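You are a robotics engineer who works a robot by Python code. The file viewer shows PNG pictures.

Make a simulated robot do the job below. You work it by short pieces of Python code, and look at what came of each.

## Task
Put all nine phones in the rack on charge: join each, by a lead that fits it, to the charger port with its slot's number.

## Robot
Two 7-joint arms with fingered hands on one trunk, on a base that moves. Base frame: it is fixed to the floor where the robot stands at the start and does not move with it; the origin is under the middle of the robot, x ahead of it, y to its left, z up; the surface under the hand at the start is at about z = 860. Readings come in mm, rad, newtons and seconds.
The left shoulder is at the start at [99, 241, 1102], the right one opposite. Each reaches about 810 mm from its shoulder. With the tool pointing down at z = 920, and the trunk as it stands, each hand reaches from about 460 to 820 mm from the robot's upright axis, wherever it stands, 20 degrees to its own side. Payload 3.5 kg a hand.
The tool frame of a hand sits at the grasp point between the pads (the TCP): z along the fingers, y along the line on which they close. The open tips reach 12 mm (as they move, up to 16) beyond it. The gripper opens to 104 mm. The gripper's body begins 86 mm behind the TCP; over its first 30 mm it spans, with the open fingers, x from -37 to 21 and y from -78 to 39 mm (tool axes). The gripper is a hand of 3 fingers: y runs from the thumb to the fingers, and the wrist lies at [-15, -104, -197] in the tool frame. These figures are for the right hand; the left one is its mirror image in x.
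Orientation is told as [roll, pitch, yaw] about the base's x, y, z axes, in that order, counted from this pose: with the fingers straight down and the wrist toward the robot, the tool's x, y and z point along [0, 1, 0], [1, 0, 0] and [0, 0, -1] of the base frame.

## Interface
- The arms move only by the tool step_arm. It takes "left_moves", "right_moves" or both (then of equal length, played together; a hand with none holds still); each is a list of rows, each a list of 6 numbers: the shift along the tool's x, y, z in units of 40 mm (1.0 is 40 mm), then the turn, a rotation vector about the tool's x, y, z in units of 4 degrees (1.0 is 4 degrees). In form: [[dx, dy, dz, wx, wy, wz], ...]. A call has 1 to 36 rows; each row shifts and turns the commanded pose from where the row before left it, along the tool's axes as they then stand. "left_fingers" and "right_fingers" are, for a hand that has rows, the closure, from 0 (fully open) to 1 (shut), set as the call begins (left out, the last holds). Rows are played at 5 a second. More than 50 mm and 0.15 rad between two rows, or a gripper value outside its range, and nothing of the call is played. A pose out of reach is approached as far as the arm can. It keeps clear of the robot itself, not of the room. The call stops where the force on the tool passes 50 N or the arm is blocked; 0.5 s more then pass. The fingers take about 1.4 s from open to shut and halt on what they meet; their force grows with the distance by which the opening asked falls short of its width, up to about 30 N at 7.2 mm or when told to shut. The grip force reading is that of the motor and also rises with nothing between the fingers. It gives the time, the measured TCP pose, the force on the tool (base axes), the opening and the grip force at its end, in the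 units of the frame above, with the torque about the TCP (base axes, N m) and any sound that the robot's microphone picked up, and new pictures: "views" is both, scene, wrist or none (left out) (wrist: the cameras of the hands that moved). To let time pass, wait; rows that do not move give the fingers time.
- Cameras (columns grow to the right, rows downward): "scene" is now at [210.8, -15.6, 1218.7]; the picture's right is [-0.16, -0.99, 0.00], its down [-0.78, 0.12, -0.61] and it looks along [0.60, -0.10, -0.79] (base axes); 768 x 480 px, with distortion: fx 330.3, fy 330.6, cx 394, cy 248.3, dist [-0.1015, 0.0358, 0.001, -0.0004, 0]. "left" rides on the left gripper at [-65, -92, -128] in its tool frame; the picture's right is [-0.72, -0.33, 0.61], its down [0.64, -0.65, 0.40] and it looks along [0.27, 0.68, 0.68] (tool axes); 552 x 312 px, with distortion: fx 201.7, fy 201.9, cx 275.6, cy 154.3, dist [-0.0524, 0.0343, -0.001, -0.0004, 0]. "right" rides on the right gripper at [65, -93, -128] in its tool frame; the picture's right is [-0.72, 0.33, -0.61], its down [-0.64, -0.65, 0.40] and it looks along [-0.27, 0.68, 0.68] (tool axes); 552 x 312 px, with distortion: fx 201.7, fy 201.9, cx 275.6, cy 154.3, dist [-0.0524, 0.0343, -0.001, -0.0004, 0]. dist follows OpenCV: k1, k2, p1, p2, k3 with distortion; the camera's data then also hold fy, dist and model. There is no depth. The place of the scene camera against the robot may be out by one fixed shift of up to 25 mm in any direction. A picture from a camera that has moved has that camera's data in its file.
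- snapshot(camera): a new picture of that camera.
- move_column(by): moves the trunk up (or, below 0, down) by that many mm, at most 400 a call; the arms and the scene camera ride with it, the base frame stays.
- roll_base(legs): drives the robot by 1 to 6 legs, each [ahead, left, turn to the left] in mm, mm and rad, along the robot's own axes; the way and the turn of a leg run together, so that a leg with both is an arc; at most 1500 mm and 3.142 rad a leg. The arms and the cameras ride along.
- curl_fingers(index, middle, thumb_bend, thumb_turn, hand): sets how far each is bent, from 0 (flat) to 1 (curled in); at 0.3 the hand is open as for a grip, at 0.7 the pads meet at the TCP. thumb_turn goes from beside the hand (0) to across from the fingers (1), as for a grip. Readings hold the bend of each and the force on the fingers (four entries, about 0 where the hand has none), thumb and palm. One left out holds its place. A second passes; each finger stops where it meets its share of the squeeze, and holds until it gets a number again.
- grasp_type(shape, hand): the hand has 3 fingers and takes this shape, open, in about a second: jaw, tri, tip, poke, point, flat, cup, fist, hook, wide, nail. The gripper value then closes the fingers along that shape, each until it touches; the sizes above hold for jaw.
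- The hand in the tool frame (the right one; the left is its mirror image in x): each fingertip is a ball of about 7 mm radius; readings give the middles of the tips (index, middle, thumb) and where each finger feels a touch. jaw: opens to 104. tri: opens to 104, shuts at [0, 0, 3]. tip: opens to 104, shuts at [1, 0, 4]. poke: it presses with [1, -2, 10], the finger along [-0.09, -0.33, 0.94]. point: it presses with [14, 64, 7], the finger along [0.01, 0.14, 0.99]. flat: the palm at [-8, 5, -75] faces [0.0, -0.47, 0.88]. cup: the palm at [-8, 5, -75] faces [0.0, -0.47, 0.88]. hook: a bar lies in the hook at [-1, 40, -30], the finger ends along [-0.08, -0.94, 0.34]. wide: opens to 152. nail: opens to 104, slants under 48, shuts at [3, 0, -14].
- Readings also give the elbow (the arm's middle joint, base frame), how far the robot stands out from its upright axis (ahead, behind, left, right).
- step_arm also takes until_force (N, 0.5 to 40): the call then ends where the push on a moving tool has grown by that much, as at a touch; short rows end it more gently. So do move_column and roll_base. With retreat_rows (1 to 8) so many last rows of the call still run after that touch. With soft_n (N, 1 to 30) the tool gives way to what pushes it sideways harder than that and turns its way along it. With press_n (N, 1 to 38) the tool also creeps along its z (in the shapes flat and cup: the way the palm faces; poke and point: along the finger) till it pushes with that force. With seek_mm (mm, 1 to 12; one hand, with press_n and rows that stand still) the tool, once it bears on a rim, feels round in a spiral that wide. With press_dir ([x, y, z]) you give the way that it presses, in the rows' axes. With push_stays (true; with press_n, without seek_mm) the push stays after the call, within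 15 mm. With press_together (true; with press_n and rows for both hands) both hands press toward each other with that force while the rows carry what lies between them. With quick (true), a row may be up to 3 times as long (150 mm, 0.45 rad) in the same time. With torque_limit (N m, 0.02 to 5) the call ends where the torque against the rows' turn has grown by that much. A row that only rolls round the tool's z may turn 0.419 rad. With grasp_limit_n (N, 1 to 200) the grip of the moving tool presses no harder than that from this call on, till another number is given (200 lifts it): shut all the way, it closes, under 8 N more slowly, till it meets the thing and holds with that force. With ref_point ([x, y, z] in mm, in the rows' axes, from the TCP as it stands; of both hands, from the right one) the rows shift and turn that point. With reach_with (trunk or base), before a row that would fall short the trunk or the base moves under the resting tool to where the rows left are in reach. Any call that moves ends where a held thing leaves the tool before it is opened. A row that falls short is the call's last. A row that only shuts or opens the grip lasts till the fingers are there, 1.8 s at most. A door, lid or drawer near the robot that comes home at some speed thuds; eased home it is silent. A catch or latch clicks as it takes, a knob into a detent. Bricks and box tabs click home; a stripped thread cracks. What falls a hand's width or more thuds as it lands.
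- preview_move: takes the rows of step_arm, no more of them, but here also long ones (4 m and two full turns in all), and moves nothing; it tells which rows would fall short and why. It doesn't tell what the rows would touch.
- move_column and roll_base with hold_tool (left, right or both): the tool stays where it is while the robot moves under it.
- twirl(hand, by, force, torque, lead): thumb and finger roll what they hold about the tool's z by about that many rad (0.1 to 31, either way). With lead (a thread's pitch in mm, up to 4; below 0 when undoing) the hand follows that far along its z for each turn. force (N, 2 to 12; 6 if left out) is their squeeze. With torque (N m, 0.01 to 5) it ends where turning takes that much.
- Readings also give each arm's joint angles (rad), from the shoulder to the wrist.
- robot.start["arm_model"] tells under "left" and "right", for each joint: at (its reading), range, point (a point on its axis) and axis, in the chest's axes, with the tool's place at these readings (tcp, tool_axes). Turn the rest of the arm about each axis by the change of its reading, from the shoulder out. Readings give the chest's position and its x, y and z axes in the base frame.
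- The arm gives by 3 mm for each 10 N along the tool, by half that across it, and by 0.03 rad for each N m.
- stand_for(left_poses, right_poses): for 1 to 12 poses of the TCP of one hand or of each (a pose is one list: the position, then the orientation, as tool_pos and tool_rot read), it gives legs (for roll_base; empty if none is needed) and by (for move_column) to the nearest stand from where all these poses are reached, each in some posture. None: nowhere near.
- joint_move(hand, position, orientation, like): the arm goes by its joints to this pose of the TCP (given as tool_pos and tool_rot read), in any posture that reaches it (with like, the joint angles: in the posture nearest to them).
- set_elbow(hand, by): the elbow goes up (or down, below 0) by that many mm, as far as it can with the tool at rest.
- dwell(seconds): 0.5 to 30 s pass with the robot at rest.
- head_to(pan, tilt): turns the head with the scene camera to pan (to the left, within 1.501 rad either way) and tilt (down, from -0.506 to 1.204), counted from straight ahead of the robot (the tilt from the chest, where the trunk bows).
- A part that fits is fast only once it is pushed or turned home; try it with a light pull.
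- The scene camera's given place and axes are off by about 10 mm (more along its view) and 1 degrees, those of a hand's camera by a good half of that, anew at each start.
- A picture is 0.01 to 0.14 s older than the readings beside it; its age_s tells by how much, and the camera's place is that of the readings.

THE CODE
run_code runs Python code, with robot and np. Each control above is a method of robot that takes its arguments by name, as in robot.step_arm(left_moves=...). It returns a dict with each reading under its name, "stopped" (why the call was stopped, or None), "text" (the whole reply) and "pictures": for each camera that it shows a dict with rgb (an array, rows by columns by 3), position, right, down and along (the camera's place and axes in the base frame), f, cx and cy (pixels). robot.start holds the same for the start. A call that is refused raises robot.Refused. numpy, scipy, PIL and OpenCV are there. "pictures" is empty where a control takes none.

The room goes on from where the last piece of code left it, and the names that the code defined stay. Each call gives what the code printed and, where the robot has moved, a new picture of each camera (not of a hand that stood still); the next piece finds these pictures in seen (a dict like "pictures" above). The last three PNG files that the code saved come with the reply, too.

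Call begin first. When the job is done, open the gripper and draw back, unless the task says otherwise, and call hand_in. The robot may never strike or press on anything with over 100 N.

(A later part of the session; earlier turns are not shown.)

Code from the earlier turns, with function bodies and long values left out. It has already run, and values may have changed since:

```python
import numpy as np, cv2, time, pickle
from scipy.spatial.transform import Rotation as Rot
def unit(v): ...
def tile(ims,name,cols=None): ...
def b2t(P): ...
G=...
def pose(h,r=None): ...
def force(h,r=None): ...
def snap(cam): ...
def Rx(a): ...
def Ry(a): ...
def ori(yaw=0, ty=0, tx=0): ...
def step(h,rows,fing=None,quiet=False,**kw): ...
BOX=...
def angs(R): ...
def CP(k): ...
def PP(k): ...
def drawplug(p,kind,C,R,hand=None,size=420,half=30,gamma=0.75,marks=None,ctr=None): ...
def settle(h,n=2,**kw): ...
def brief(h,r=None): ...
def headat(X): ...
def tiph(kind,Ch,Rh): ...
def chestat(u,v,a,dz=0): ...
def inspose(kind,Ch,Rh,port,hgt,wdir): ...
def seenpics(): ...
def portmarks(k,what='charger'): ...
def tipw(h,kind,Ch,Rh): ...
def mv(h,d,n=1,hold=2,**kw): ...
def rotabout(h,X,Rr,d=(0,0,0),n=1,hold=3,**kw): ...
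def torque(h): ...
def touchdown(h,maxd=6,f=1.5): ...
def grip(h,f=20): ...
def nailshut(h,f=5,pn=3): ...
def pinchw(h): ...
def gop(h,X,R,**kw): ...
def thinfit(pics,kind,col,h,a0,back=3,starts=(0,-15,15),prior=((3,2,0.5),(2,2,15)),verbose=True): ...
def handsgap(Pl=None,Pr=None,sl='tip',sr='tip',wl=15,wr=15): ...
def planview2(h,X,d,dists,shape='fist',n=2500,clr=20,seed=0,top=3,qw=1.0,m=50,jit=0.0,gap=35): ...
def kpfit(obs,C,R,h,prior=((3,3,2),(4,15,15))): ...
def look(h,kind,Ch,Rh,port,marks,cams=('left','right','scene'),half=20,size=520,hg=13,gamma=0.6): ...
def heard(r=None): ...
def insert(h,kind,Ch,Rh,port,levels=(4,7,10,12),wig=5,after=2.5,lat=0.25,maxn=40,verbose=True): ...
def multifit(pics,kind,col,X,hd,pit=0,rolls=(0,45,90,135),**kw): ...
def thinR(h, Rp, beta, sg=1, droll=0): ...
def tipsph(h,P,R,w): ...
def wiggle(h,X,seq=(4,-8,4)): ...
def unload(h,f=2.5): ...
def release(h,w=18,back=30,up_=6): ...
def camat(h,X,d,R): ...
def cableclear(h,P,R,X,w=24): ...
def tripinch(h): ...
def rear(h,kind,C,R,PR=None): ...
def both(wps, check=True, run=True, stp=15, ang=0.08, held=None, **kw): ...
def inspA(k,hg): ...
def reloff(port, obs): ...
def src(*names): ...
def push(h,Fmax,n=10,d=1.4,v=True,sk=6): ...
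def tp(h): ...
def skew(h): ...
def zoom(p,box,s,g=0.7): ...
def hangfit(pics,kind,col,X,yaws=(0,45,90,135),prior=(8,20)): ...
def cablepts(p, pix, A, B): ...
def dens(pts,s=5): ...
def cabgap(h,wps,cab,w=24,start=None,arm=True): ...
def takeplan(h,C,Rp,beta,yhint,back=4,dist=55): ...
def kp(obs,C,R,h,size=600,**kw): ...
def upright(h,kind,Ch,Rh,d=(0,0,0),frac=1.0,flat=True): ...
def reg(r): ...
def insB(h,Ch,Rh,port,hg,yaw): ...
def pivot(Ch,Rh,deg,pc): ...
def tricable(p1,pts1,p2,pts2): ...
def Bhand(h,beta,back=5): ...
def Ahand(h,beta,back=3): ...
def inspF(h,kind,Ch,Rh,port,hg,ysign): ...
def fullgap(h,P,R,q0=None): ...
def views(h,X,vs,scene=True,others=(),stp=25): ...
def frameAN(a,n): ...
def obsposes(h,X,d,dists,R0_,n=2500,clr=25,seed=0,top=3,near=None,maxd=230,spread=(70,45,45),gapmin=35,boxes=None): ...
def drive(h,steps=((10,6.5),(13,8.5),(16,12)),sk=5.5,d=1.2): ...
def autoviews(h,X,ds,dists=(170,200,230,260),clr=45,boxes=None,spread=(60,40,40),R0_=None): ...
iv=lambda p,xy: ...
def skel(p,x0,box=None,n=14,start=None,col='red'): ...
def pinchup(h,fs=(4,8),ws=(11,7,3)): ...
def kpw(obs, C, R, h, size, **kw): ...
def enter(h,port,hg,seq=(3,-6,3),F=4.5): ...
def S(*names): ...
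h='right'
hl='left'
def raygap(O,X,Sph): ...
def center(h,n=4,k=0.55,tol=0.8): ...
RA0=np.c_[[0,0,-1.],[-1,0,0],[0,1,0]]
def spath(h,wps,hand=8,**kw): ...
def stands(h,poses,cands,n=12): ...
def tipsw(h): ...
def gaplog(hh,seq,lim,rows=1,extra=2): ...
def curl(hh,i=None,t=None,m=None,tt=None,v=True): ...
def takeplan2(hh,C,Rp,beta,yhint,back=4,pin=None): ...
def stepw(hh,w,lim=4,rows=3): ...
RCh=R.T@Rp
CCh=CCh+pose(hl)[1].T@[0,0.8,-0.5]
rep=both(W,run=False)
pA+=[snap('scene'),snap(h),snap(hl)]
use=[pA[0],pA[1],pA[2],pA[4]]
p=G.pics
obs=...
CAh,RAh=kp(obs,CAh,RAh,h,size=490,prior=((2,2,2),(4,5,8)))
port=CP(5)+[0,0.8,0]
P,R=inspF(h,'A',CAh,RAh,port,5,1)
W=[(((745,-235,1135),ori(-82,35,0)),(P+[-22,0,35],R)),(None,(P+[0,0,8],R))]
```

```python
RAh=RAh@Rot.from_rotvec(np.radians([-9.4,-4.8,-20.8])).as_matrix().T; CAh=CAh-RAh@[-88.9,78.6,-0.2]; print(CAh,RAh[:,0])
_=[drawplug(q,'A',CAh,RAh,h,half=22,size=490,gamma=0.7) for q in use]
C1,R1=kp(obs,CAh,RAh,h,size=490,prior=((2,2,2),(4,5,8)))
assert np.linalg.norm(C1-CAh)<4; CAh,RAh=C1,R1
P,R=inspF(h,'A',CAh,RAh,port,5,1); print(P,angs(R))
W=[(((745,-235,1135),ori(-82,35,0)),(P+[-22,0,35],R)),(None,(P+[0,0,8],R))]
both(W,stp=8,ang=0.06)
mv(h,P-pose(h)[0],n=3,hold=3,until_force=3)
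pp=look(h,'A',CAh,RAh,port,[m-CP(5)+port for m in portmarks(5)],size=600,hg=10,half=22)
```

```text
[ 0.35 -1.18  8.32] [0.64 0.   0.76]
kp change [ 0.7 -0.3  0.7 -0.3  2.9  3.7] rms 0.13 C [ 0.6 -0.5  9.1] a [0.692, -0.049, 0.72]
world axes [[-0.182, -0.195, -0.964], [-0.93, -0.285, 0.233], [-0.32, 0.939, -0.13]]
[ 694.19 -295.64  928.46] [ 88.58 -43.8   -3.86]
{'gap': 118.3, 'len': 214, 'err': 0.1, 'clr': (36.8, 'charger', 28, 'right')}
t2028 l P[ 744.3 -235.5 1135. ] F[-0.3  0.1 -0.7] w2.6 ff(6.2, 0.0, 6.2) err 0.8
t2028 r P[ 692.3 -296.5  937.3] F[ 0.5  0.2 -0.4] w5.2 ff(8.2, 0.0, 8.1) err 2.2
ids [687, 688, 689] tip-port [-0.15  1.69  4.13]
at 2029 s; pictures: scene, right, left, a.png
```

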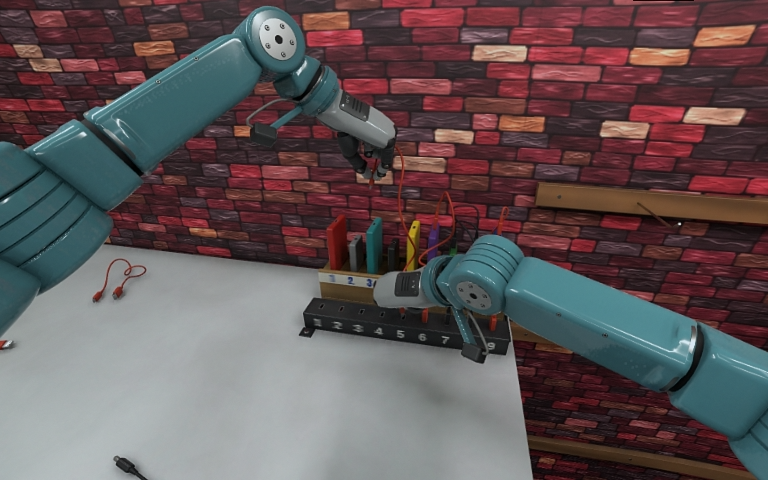

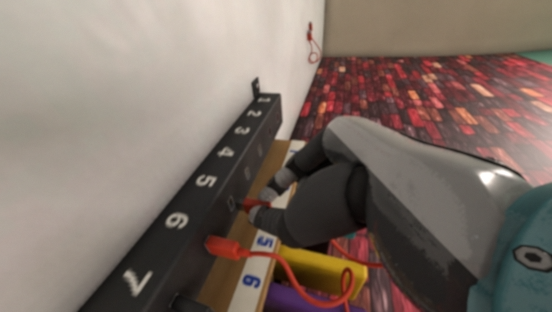

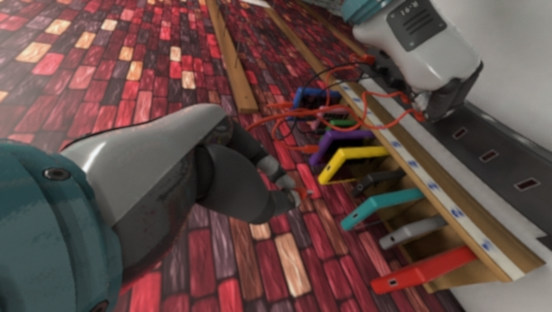

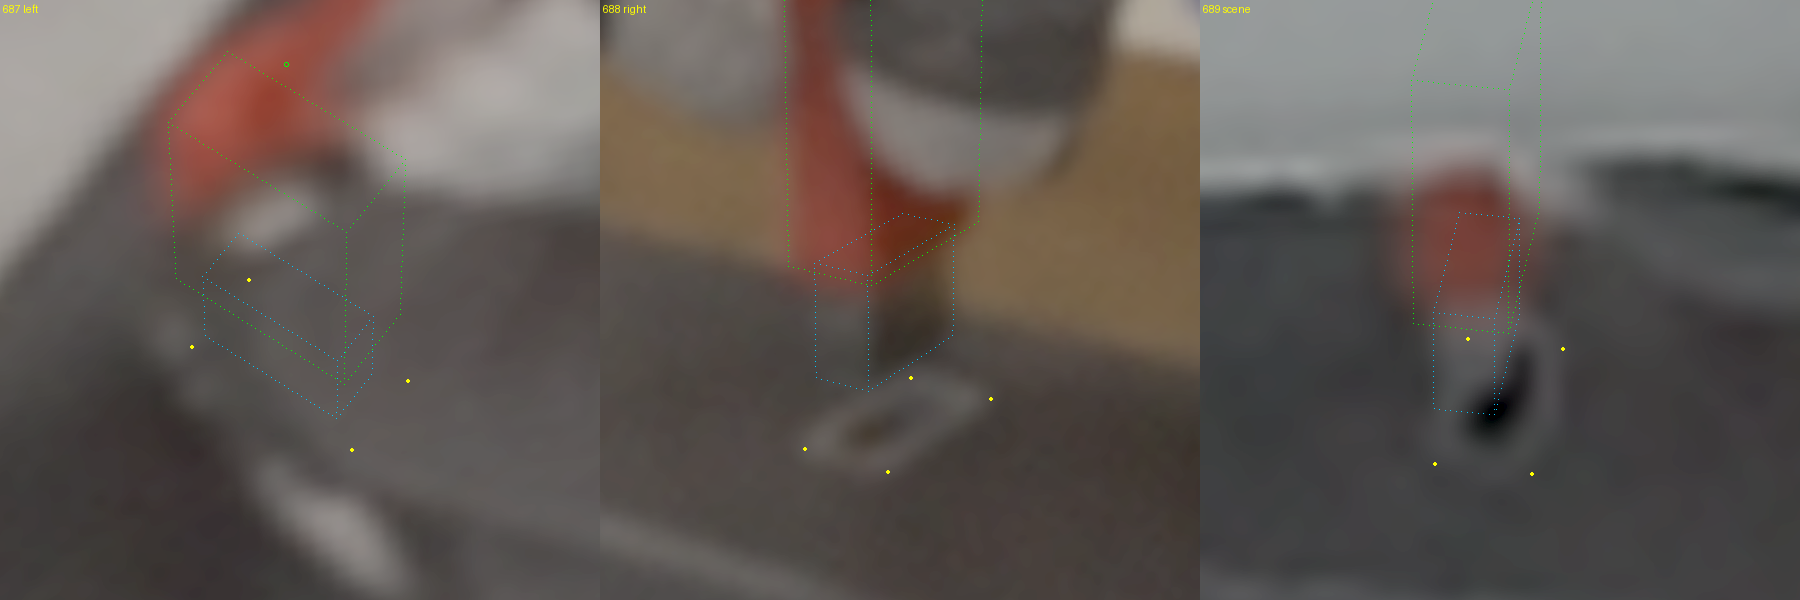

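```python
def mforce(hh):
    k=hh+'_mean force'
    return b2t(G.r[k]) if k in G.r else force(hh)
def feed(hh,kind,Ch,Rh,tgt,Fmax,n=8,d=1.1,sk=6.5,kf=0.45):
    log=[]; hd=None
    for i in range(n):
        F=mforce(hh); e=(tgt-tipw(hh,kind,Ch,Rh))[:2]
        lat=np.clip(0.5*e,-1,1) if F[2]<2.2 else np.clip(kf*np.sign(F[:2])*np.maximum(np.abs(F[:2])-0.4,0),-1,1)
        mv(hh,(lat[0],lat[1],-d),hold=4); F=mforce(hh); hd=heard(); t=tipw(hh,kind,Ch,Rh)-tgt
        log.append(f"({t[0]:.1f},{t[1]:.1f},{t[2]:.1f}) F({F[0]:.1f},{F[1]:.1f},{F[2]:.1f}) sk{skew(hh):.1f}"+(str(hd) if hd else ''))
        if hd or F[2]>Fmax or abs(skew(hh))>sk or G.r['stopped']: break
    print(' | '.join(log),'grip',G.r[hh+'_finger forces'][0::4],G.r['stopped'] or ''); return bool(hd)
def marks(k,port,what='charger'): return [m-(CP(k) if what=='charger' else PP(k))+port for m in portmarks(k,what)]
mv(h,(0.1,-1.2,-1.2),hold=3); print(tipw(h,'A',CAh,RAh)-port)
ok=feed(h,'A',CAh,RAh,port,4.0)
pp=look(h,'A',CAh,RAh,port,marks(5,port),size=600,hg=10,half=22)
```

```text
[1.47 0.65 4.02]
(-0.5,-0.3,2.4) F(-0.2,-0.1,0.2) sk-0.1 | (0.4,-0.4,2.7) F(-0.0,0.0,-0.1) sk-0.1 | (-0.5,-0.1,2.2) F(0.1,0.1,0.6) sk-0.1 | (-0.4,-0.8,-0.5) F(0.2,0.6,2.4) sk-1.0 | (-0.2,-0.5,-0.7) F(-0.3,0.3,2.3) sk-1.0 | (-1.6,-0.5,-0.6) F(-0.7,0.4,3.2) sk-1.0 | (-0.3,-0.4,-2.5) F(-0.6,0.2,4.3) sk-1.0 grip [8.8, 8.8] 
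ids [690, 691, 692] tip-port [-0.26 -0.36 -2.47]
at 2038 s; pictures: scene, right, a.png
```

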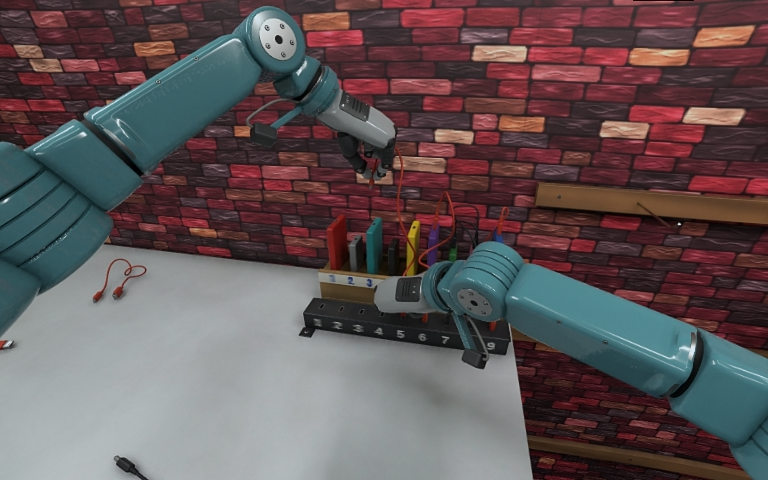

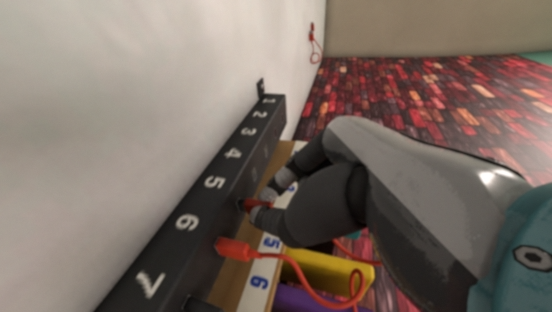

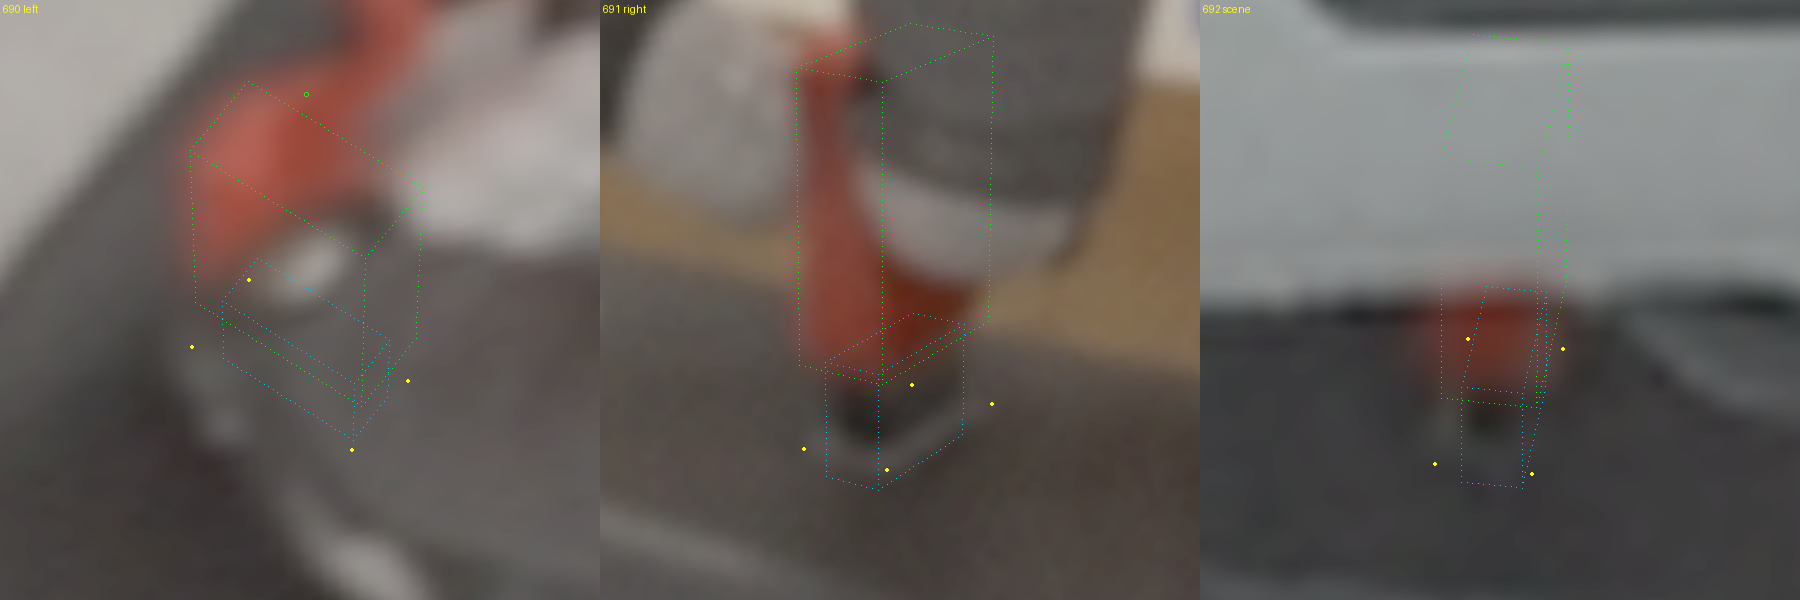

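```python
def drive2(hh,kind,Ch,Rh,tgt,steps=((11,6.5),(13,8.5),(16,13)),sk=5.8,d=1.3):
    for f,Fm in steps:
        step(hh,[[0]*6]*3,fing=1.0,grasp_limit_n=f,quiet=True)
        if heard(): print('snap at grip'); return True
        if abs(skew(hh))>sk or G.r['stopped']: print('skew',skew(hh)); tp(hh); return False
        if feed(hh,kind,Ch,Rh,tgt,Fm,n=7,d=d,sk=sk): return True
        if abs(skew(hh))>sk or G.r['stopped']: return False
    return False
ok=drive2(h,'A',CAh,RAh,port); print(ok); tp(h)
pp=look(h,'A',CAh,RAh,port,marks(5,port),size=600,hg=10,half=22)
```

```text
(-0.7,-0.6,-3.2) F(-0.8,-0.2,5.2) sk-1.0 | (-0.5,-0.7,-3.6) F(-1.3,0.1,6.1) sk-0.8 | (-1.8,-1.1,-3.2) F(-1.4,0.1,6.4) sk-0.8 | (-2.9,0.9,-4.4) F(-1.1,0.4,7.2) sk-1.5 grip [9.8, 9.9] 
(-3.0,0.2,-5.0) F(-1.4,0.2,7.6) sk-1.5 | (-4.2,-0.3,-6.5) F(-1.7,0.5,8.6) sk-1.5 grip [11.8, 11.6] 
(-2.9,-0.3,-6.6) F(-0.3,0.9,7.7) sk-6.3 grip [15.4, 15.4] 
False
right tip [0.68, 1.0, 0.68, 1.0] [[7.1, 8.9, 3.8], [-7.7, -2.4, -57.7], [0.8, -7.1, 2.5]] 6.3 [15.4, 15.4] [[8.0, 5.8, 3.6], None, [0.6, -1.5, 1.8]]
ids [693, 694, 695] tip-port [-2.95 -0.25 -6.64]
at 2048 s; pictures: scene, right, a.png
```

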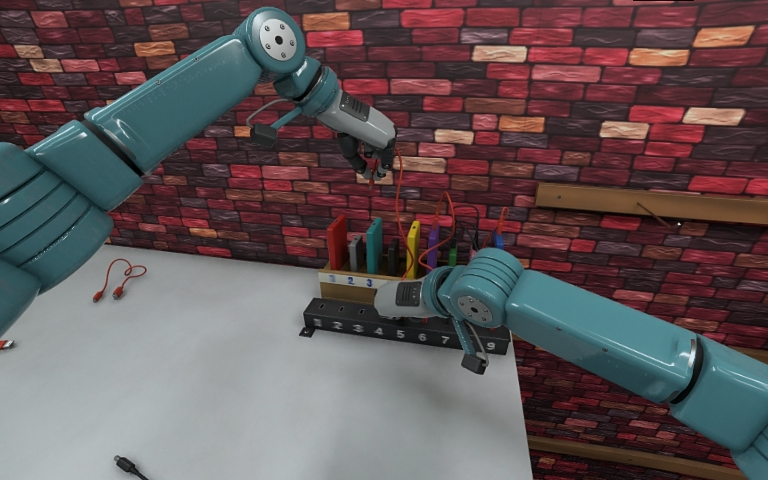

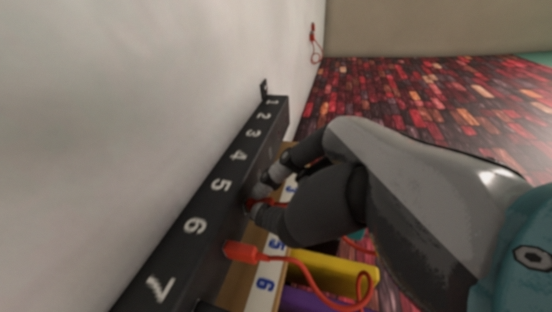

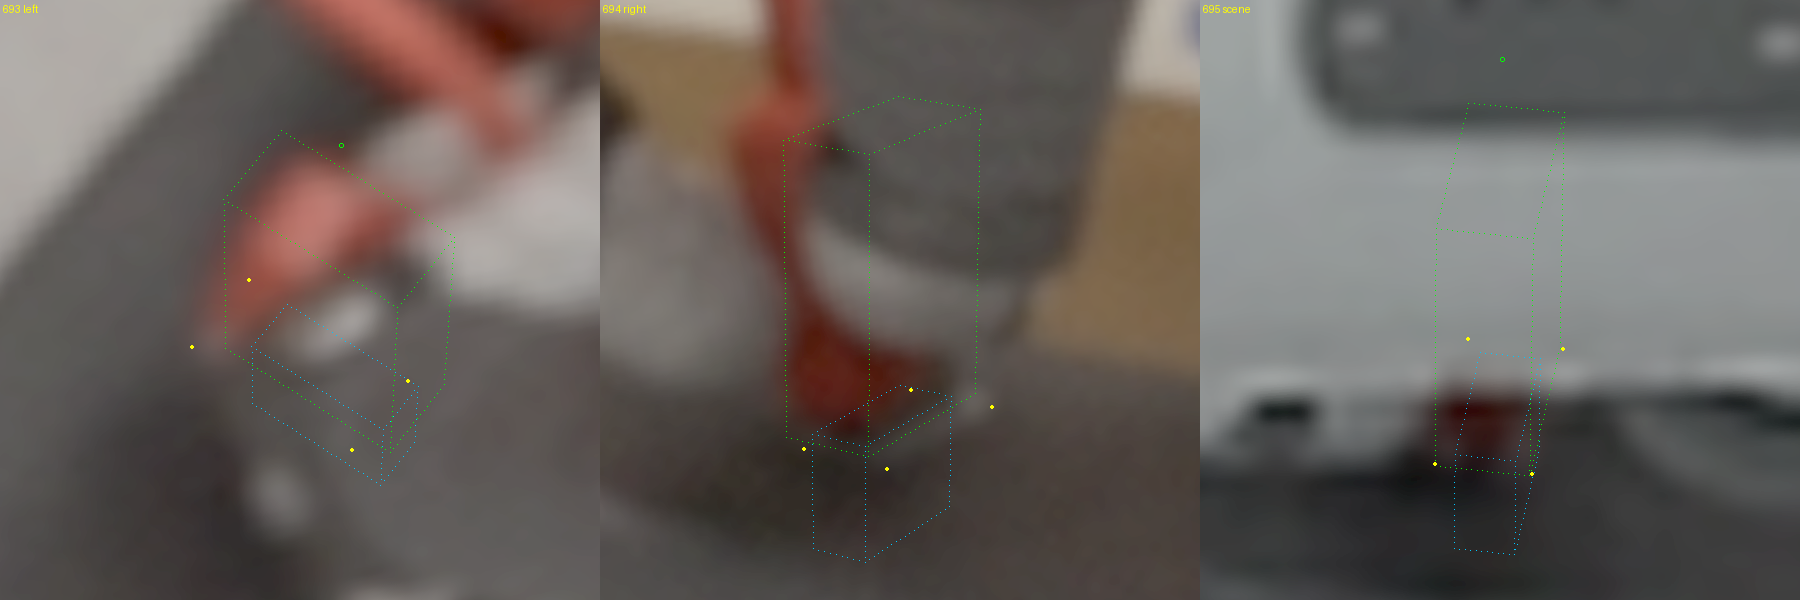

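```python
ok=False
for d,a in (((1.5,-0.3,0),0),((1.5,-0.3,0),0),((0,0,-0.5),3),((0,0,-0.5),3)):
    rotabout(h,port+[0,0,-2],Rx(a),d=d,n=2); ok=bool(heard()); print(brief(h),mforce(h).round(1),'sk %.1f'%skew(h),heard())
    if ok: break
pp=look(h,'A',CAh,RAh,port,marks(5,port),size=600,hg=10,half=22); tp(h)
```

```text
t2049 r P[ 691.6 -295.8  916.8] F[-2.4  0.2  6.8] w6.3 ff(15.1, 0.0, 16.2) [-2.8 -0.5  7.9] sk -6.3 []
t2050 r P[ 691.9 -295.3  916.2] F[-5.1  0.3  8.2] w6.3 ff(15.8, 0.1, 16.5) [-5.1  0.3  8.2] sk -6.3 []
t2052 r P[ 692.6 -296.8  915.6] F[-4.7  1.4  9.1] w6.5 ff(16.6, 0.1, 16.0) [-5.2  1.1  8.8] sk -5.7 []
t2053 r P[ 693.  -297.   916.1] F[-4.3  2.5  8.6] w6.6 ff(16.4, 0.0, 15.3) [-5.   2.1  8.6] sk -5.7 []
ids [696, 697, 698] tip-port [-1.16  1.65 -7.18]
right tip [0.68, 1.0, 0.68, 1.0] [[7.1, 8.9, 3.8], [-7.7, -2.4, -57.7], [1.4, -5.9, 1.6]] 6.6 [16.4, 15.3] [[8.4, 4.9, 3.7], None, [0.9, -1.8, 2.2]]
at 2053 s; pictures: scene, right, a.png
```

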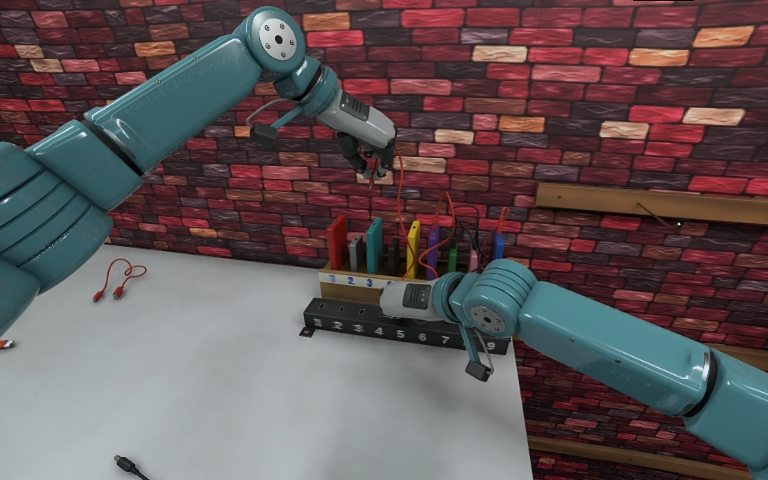

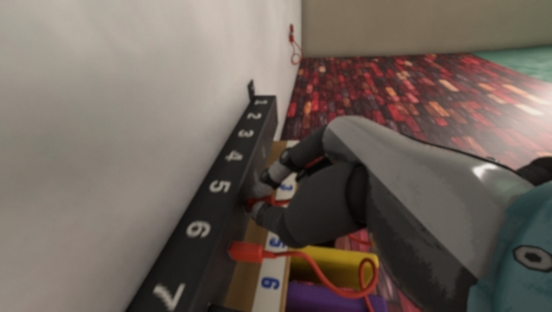

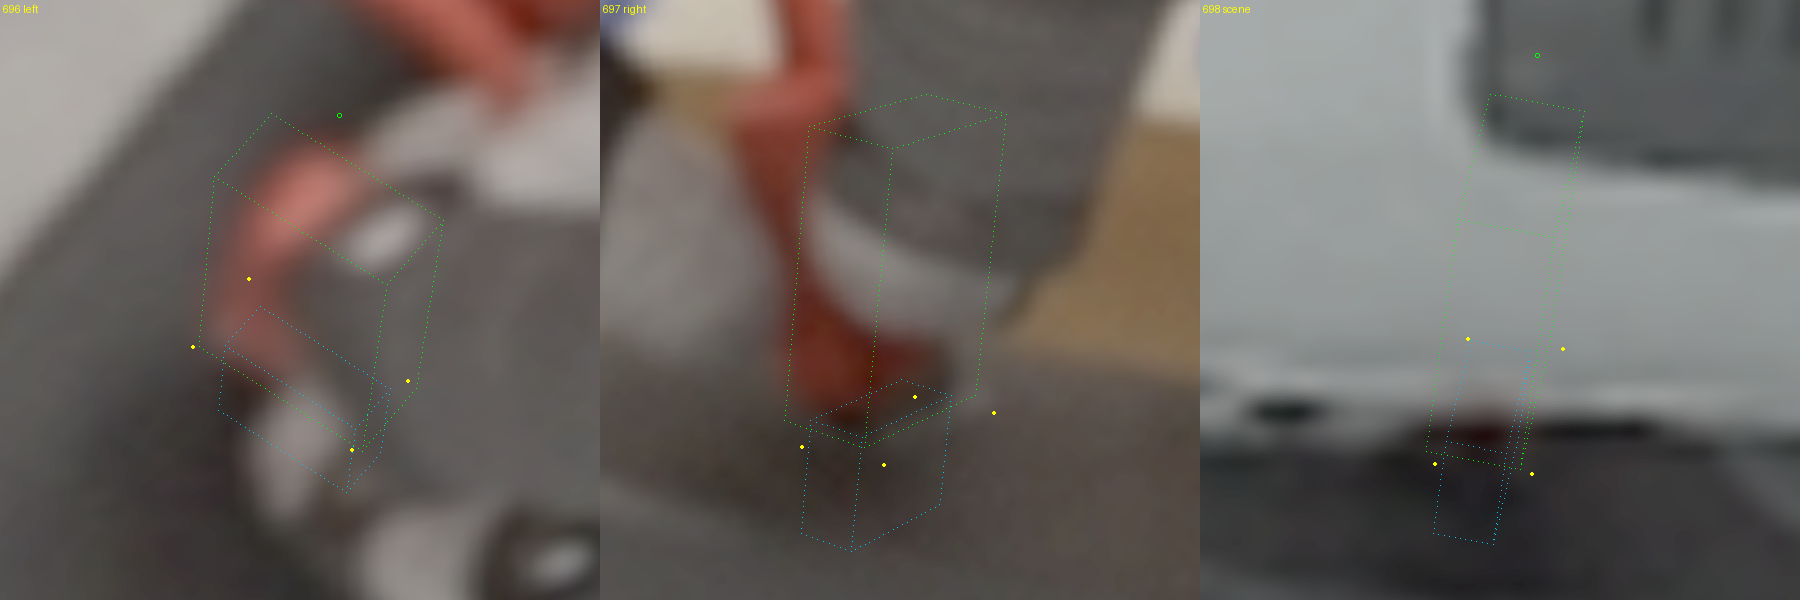

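```python
mv(h,(-0.8,0.8,2.0),hold=4,grasp_limit_n=13); print(brief(h),mforce(h).round(1))
X=port+[0,0,-3]
for i in range(3):
    rotabout(h,X,Ry(4)@Rx(-1),n=2); ok=bool(heard()); print(brief(h),mforce(h).round(1),'sk %.1f'%skew(h),heard())
    if ok: break
pp=look(h,'A',CAh,RAh,port,marks(5,port),size=600,hg=10,half=22); tp(h)
```

```text
t2054 r P[ 691.6 -297.6  913.5] F[-4.  -0.1  5. ] w5.7 ff(13.3, 0.0, 13.1) [-4.2  0.6  4.2]
t2055 r P[ 693.2 -298.1  914.1] F[-3.6  0.3  2.8] w5.7 ff(13.3, 0.1, 12.8) [-3.5  0.6  4. ] sk -2.5 []
t2056 r P[ 694.8 -297.1  915.1] F[-4.4  0.   4.8] w5.8 ff(13.4, 0.0, 13.3) [-4.3 -0.   4.7] sk -2.5 []
t2057 r P[ 696.7 -295.3  915.7] F[-2.6  1.2  5. ] w5.8 ff(13.6, 0.0, 12.9) [-3.5  0.8  5.1] sk -2.5 []
ids [699, 700, 701] tip-port [-3.16  1.91 -8.35]
right tip [0.68, 1.0, 0.68, 1.0] [[0.5, 8.6, 3.5], [-7.7, -2.4, -57.7], [-2.0, -7.6, 2.4]] 5.8 [13.6, 12.9] [[0.6, 4.4, 3.3], None, [-1.2, -1.7, 1.5]]
at 2057 s; pictures: scene, right, a.png
```

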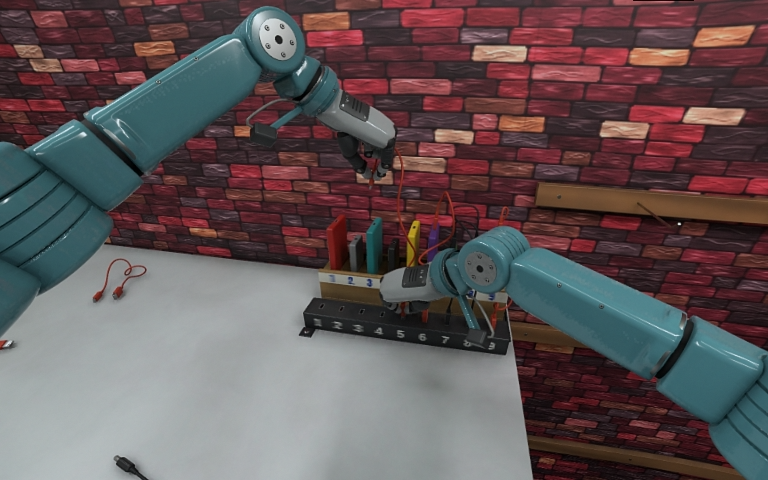

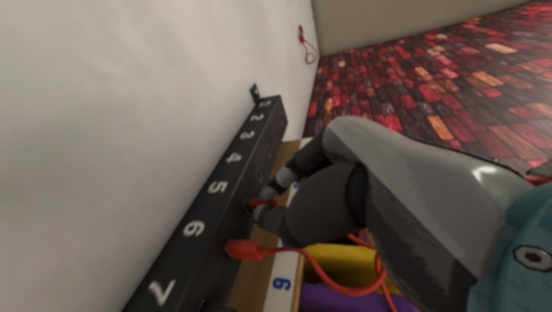

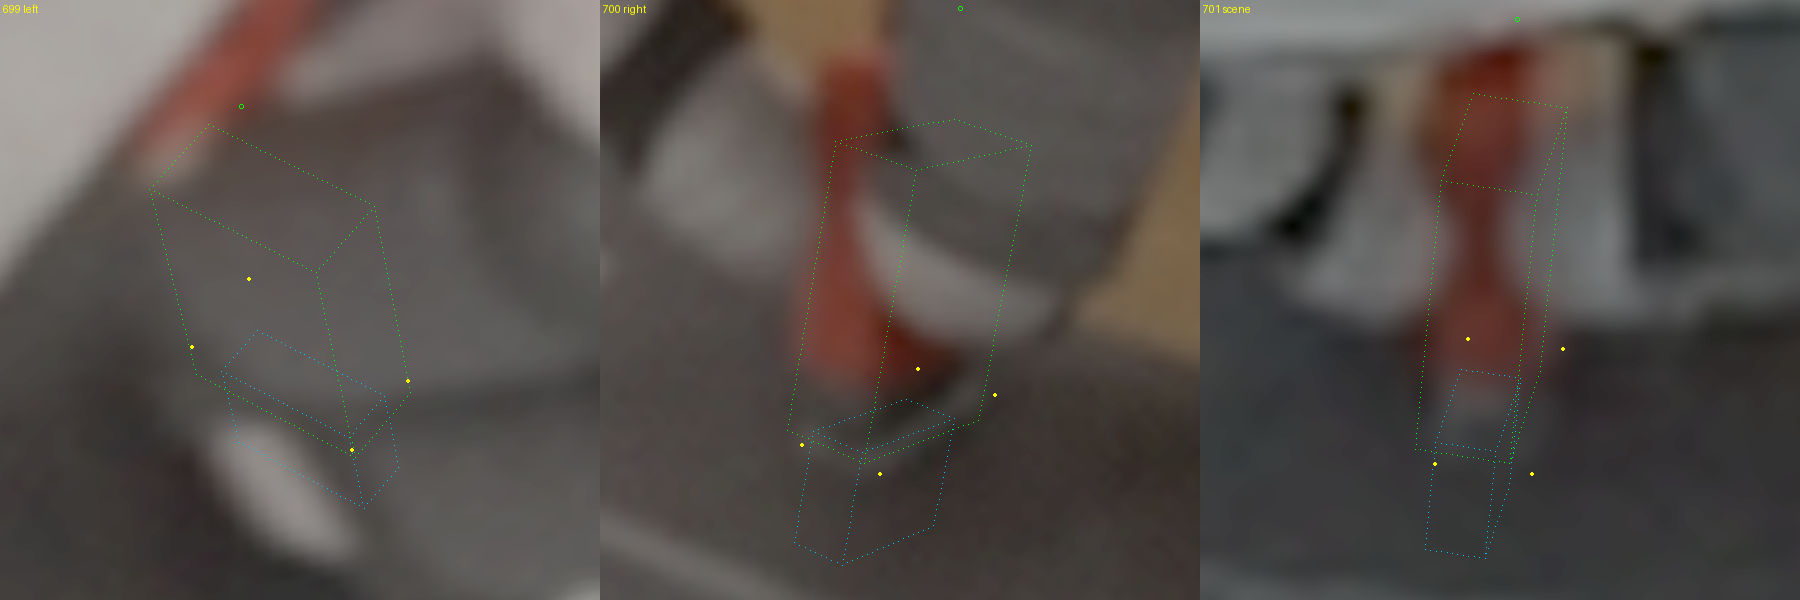

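```python
obs=[(p[700],(190,365),(11,-7.5,3.5)),(p[700],(222,75),(-11,-7.5,3.5)),(p[700],(272,392),(11,-7.5,-3.5)),(p[700],(362,358),(11,7.5,-3.5)),
(p[701],(278,392),(11,-7.5,0)),(p[701],(280,150),(-11,-7.5,0))]
CAh,RAh=kpw(obs,CAh,RAh,h,600,prior=((6,3,2),(4,10,15))); t=tipw(h,'A',CAh,RAh); print(t-port)
upright(h,'A',CAh,RAh,frac=1.0); print(brief(h),mforce(h).round(1),tipw(h,'A',CAh,RAh)-port)
pp=look(h,'A',CAh,RAh,port,marks(5,port),size=600,hg=10,half=22); tp(h)
```

```text
kp change [-4.8  0.7  1.1 -4.7  2.6 -1. ] rms 0.44 C [-2.2  0.8  5.2] a [0.677, -0.093, 0.73]
world axes [[-0.189, 0.012, -0.982], [-0.979, -0.086, 0.187], [-0.082, 0.996, 0.028]]
[-2.48  1.8  -3.61]
turn [ -1.1 -10.9  -4.9]
t2059 r P[ 693.4 -296.5  913.9] F[-2.4 -0.2  4.5] w6.4 ff(11.9, 0.0, 12.2) [-2.1  0.4  4.4] [-1.5  -0.23 -4.85]
ids [702, 703, 704] tip-port [-1.5  -0.23 -4.85]
right tip [0.69, 1.0, 0.68, 1.0] [[0.5, 8.6, 3.5], [-7.7, -2.4, -57.7], [-1.9, -7.2, 1.4]] 6.4 [11.9, 12.2] [[0.9, 5.0, 3.6], None, [-1.7, -3.9, 2.2]]
at 2059 s; pictures: scene, right, a.png
```

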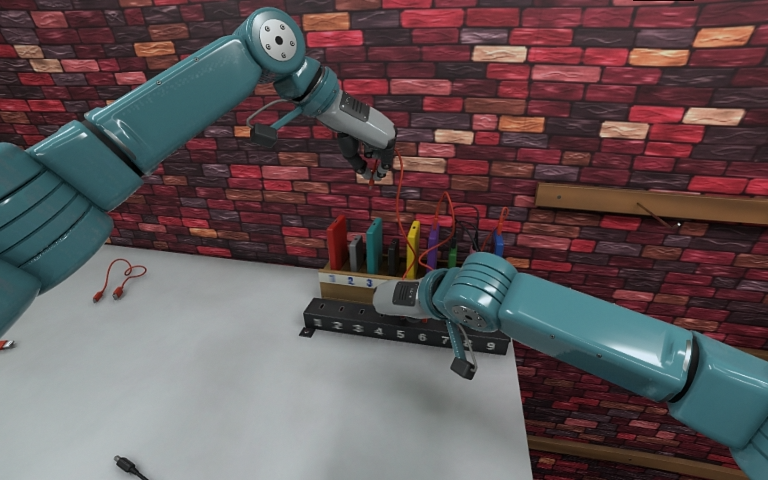

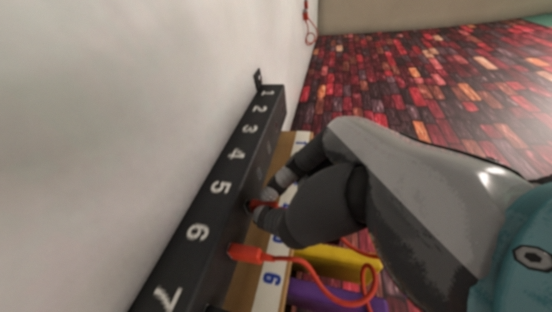

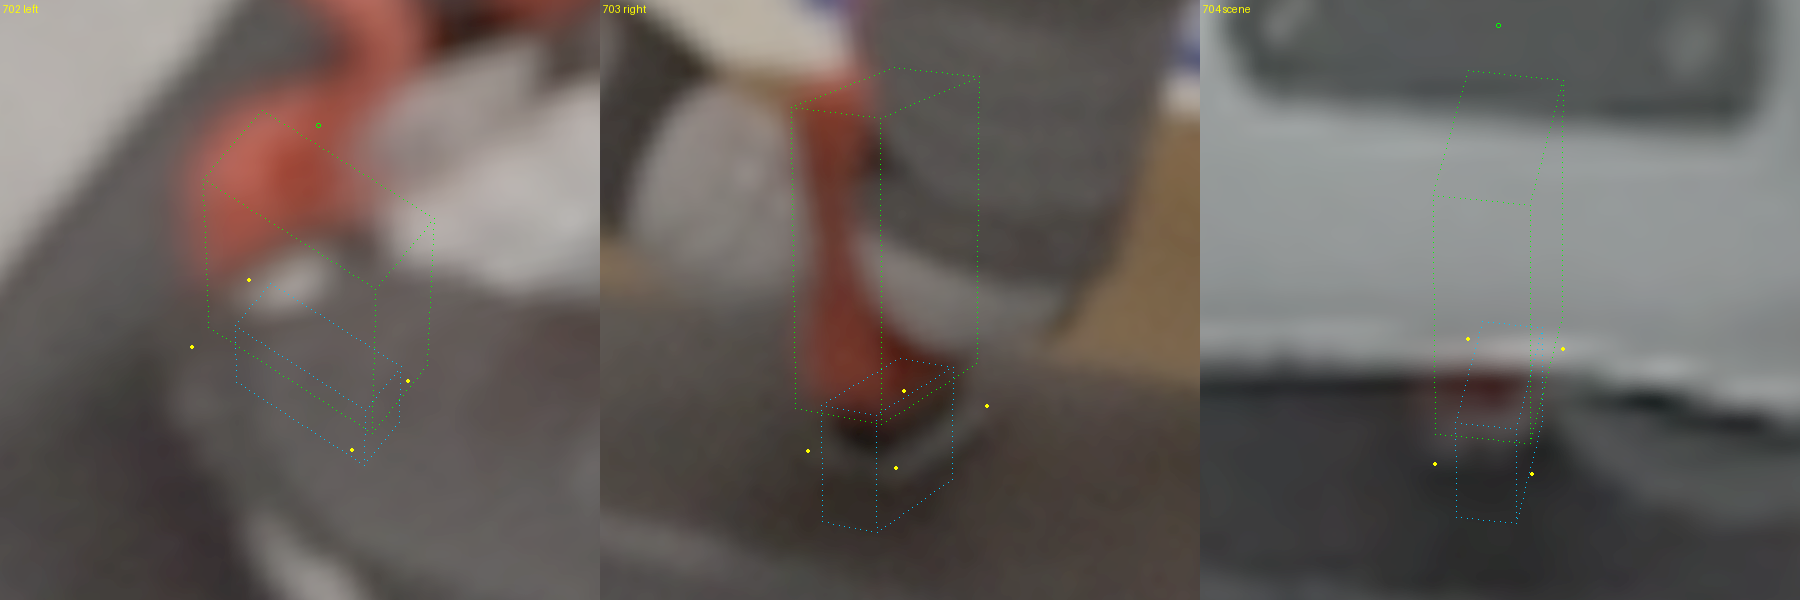

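```python
def feed(hh,kind,Ch,Rh,tgt,Fmax,n=8,d=1.1,sk=6.5,kp_=0.5):
    log=[]; hd=None
    for i in range(n):
        e=(tgt-tipw(hh,kind,Ch,Rh))[:2]; lat=np.clip(kp_*np.sign(e)*np.maximum(np.abs(e)-0.4,0),-1,1)
        mv(hh,(lat[0],lat[1],-d),hold=3); F=mforce(hh); hd=heard(); t=tipw(hh,kind,Ch,Rh)-tgt
        log.append(f"({t[0]:.1f},{t[1]:.1f},{t[2]:.1f}) F({F[0]:.1f},{F[1]:.1f},{F[2]:.1f}) sk{skew(hh):.1f}"+(str(hd) if hd else ''))
        if hd or F[2]>Fmax or abs(skew(hh))>sk or G.r['stopped']: break
    print(' | '.join(log),'grip',G.r[hh+'_finger forces'][0::4],G.r['stopped'] or ''); return bool(hd)
tg=tipw(h,'A',CAh,RAh); tg[2]=port[2]
ok=drive2(h,'A',CAh,RAh,tg,steps=((13,8.5),(15,13)),sk=6.5,d=1.5); print(ok); tp(h)
pp=look(h,'A',CAh,RAh,port,marks(5,port),size=600,hg=10,half=22)
```

```text
(-0.1,0.0,-4.9) F(-2.2,1.0,5.4) sk-2.4 | (-1.1,0.8,-4.2) F(-2.0,0.9,7.5) sk-4.0 | (-0.6,0.7,-5.1) F(-2.8,1.3,9.0) sk-4.0 grip [13.0, 12.2] 
(-0.5,0.6,-5.4) F(-3.1,1.1,9.5) sk-3.6 | (-1.3,0.2,-7.5) F(-3.9,0.4,9.0) sk-3.6 | (-0.9,-0.1,-9.6) F(-3.5,0.8,9.0) sk-3.6['heard: snap'] grip [15.0, 14.7] 
True
right tip [0.68, 1.0, 0.68, 1.0] [[0.5, 8.6, 3.5], [-7.7, -2.4, -57.7], [-3.1, -6.7, 2.1]] 5.6 [15.0, 14.7] [[-0.2, 5.0, 2.8], None, [-2.8, -3.6, 1.8]]
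ids [705, 706, 707] tip-port [-2.4  -0.36 -9.63]
at 2066 s; pictures: scene, right, a.png
```

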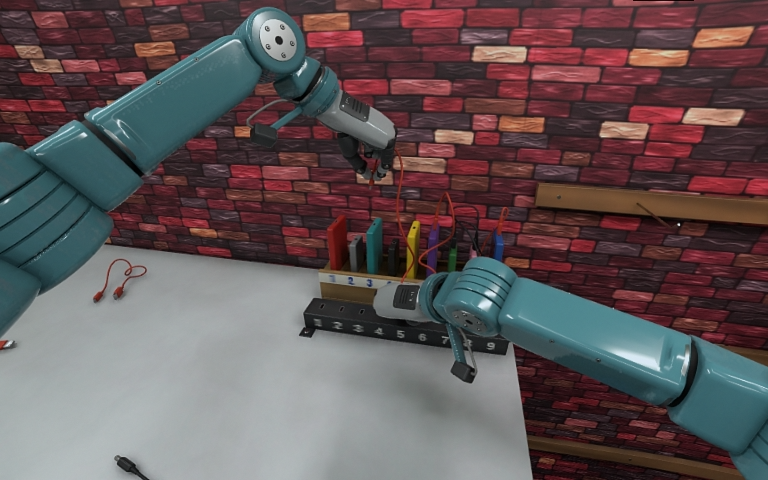

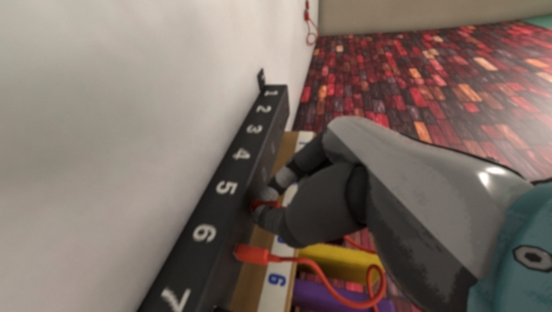

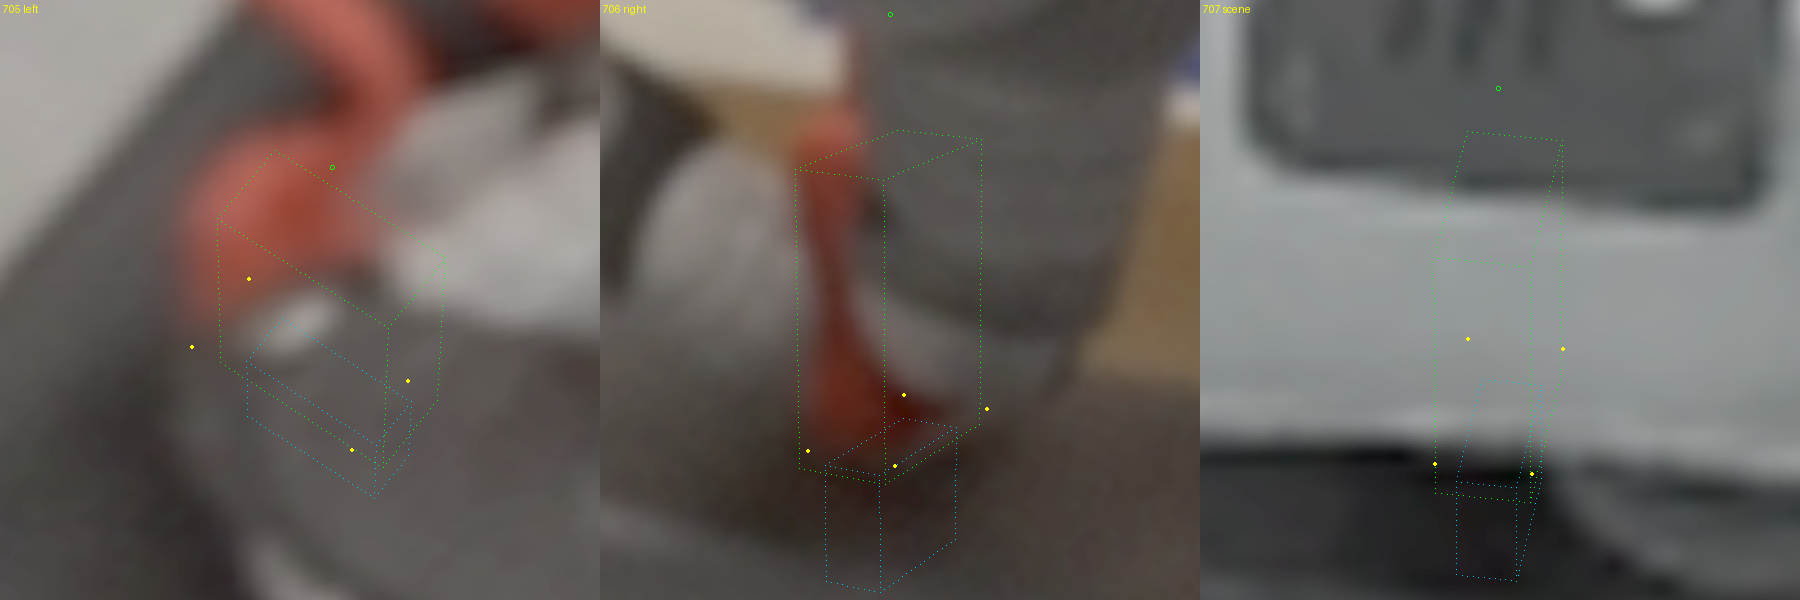

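```python
release(h,w=18,back=35,up_=8); settle(h,2)
pp=[snap(h)]
spath(h,[((610,-330,985),ori(80,-35,0))],stp=12,until_force=3.5)
pp+=[snap('scene'),snap(hl)]
tile([drawplug(p_,'A',port+[0,0,11],RA0,None,half=25,size=600,gamma=0.6) for p_ in pp],'a.png',3); tp(hl)
```

```text
unloaded [-0.85  1.94  2.1 ]
t2071 r P[ 671.4 -298.4  943.6] F[-0.4 -0.1 -0.1] w18.0 ff(0.0, 0.0, 0.0) err 1.7 mm 0.1 deg
t2076 r P[ 608.3 -329.7  983.8] F[-0.8 -0.1 -0.2] w18.0 ff(0.1, 0.0, 0.0) err 2.1 mm 0.3 deg
left tip [0.7, 1.0, 0.69, 1.0] [[-2.4, 7.0, 3.9], [8.9, -2.9, -58.4], [-0.1, -6.7, 2.1]] 2.6 [6.3, 6.2] [[-1.4, 3.5, 1.9], None, [-0.1, -2.9, 1.9]]
at 2075 s; pictures: scene, right, a.png
```

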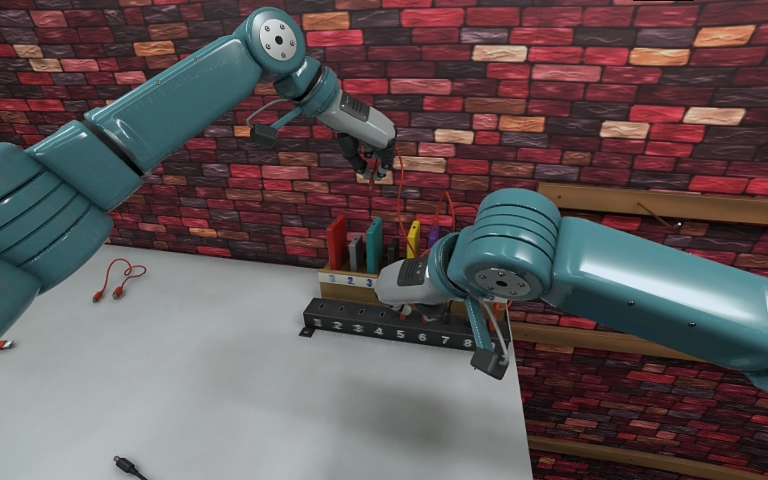

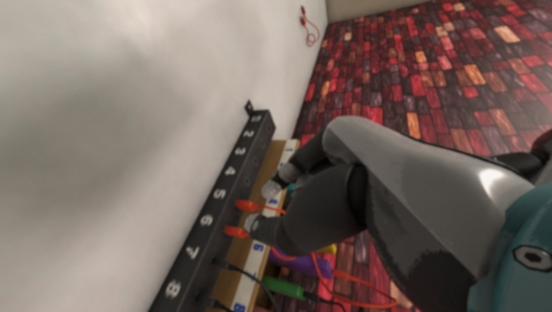

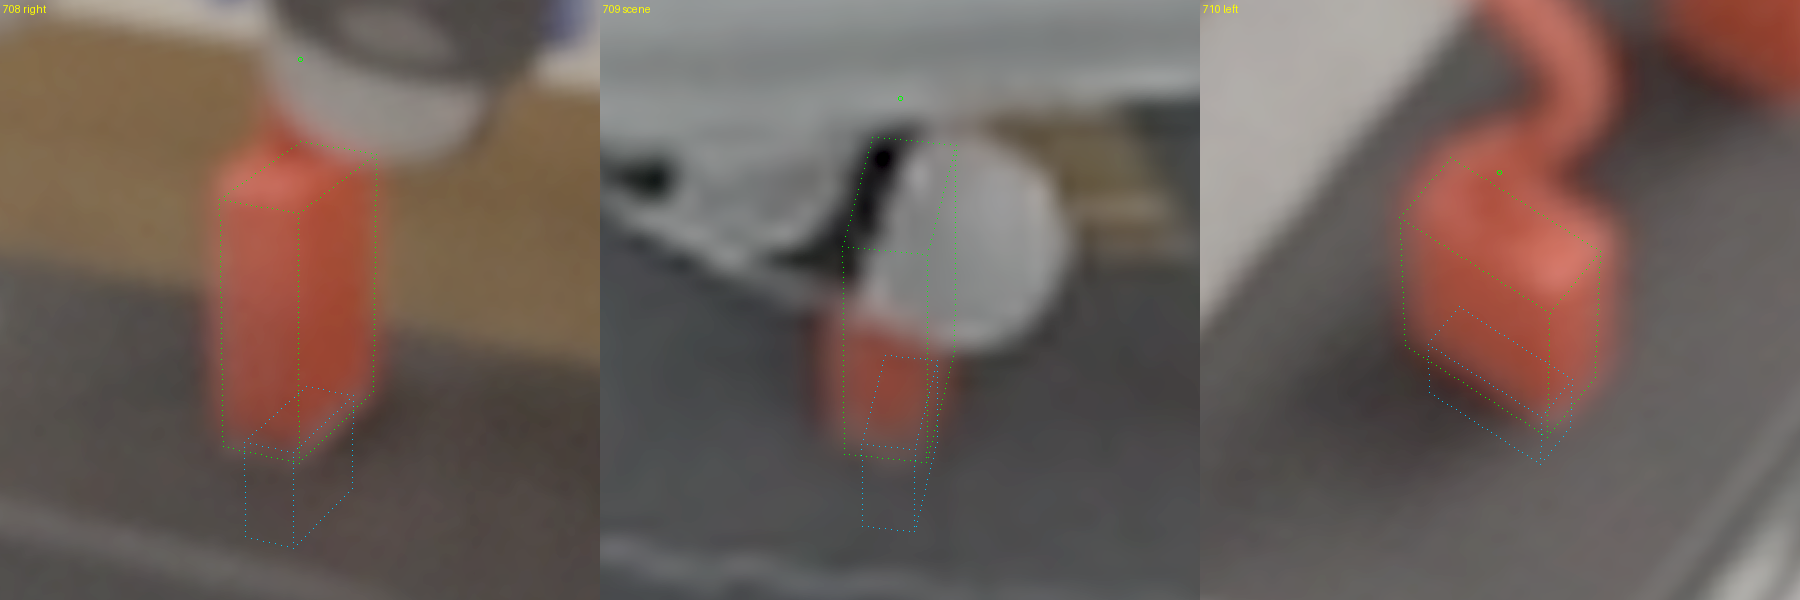

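```python
print(BOX)
def cboxes(k):
    B=dict(BOX); B['cables']=(690,840,-490,PP(k)[1]-10,860,1105); return B
port=PP(5)
RES={}
for d in ((-0.65,-0.72,0.25),(-0.8,-0.55,0.22),(-0.5,-0.75,0.45)):
    print(d); RES[d]=obsposes(h,port+[0,0,10],d,(190,220,250,280,310),ori(30,-20,-20),spread=(60,50,50),clr=18,top=2,n=2500,boxes=cboxes(5))
```

```text
{'table': [289, 900, -487, 800, 0, 860.5], 'wall': [882, 1000, -3000, 3000, 0, 3000], 'charger': [677, 725, -476, -116, 800, 897], 'rack': [758, 860, -472, -120, 800, 942], 'phones': [764, 846, -458, -134, 800, 1026], 'pegs': [725, 900, -1500, -680, 1055, 1115], 'rail': [860, 900, -1500, -515, 1050, 1105]}
(-0.65, -0.72, 0.25)
315 250 [ 805. -447. 1146.] [ 25. -39. -62.]
317 250 [ 805. -459. 1151.] [ 19. -44. -63.]
(-0.8, -0.55, 0.22)
264 190 [ 810. -398. 1144.] [  8. -51. -68.]
270 190 [ 809. -381. 1145.] [ 12. -59. -67.]
(-0.5, -0.75, 0.45)
327 280 [ 834. -466. 1157.] [ 41. -36. -40.]
329 280 [ 834. -465. 1151.] [ 46. -41. -33.]
at 2075 s; pictures: none, as the robot has not moved
```

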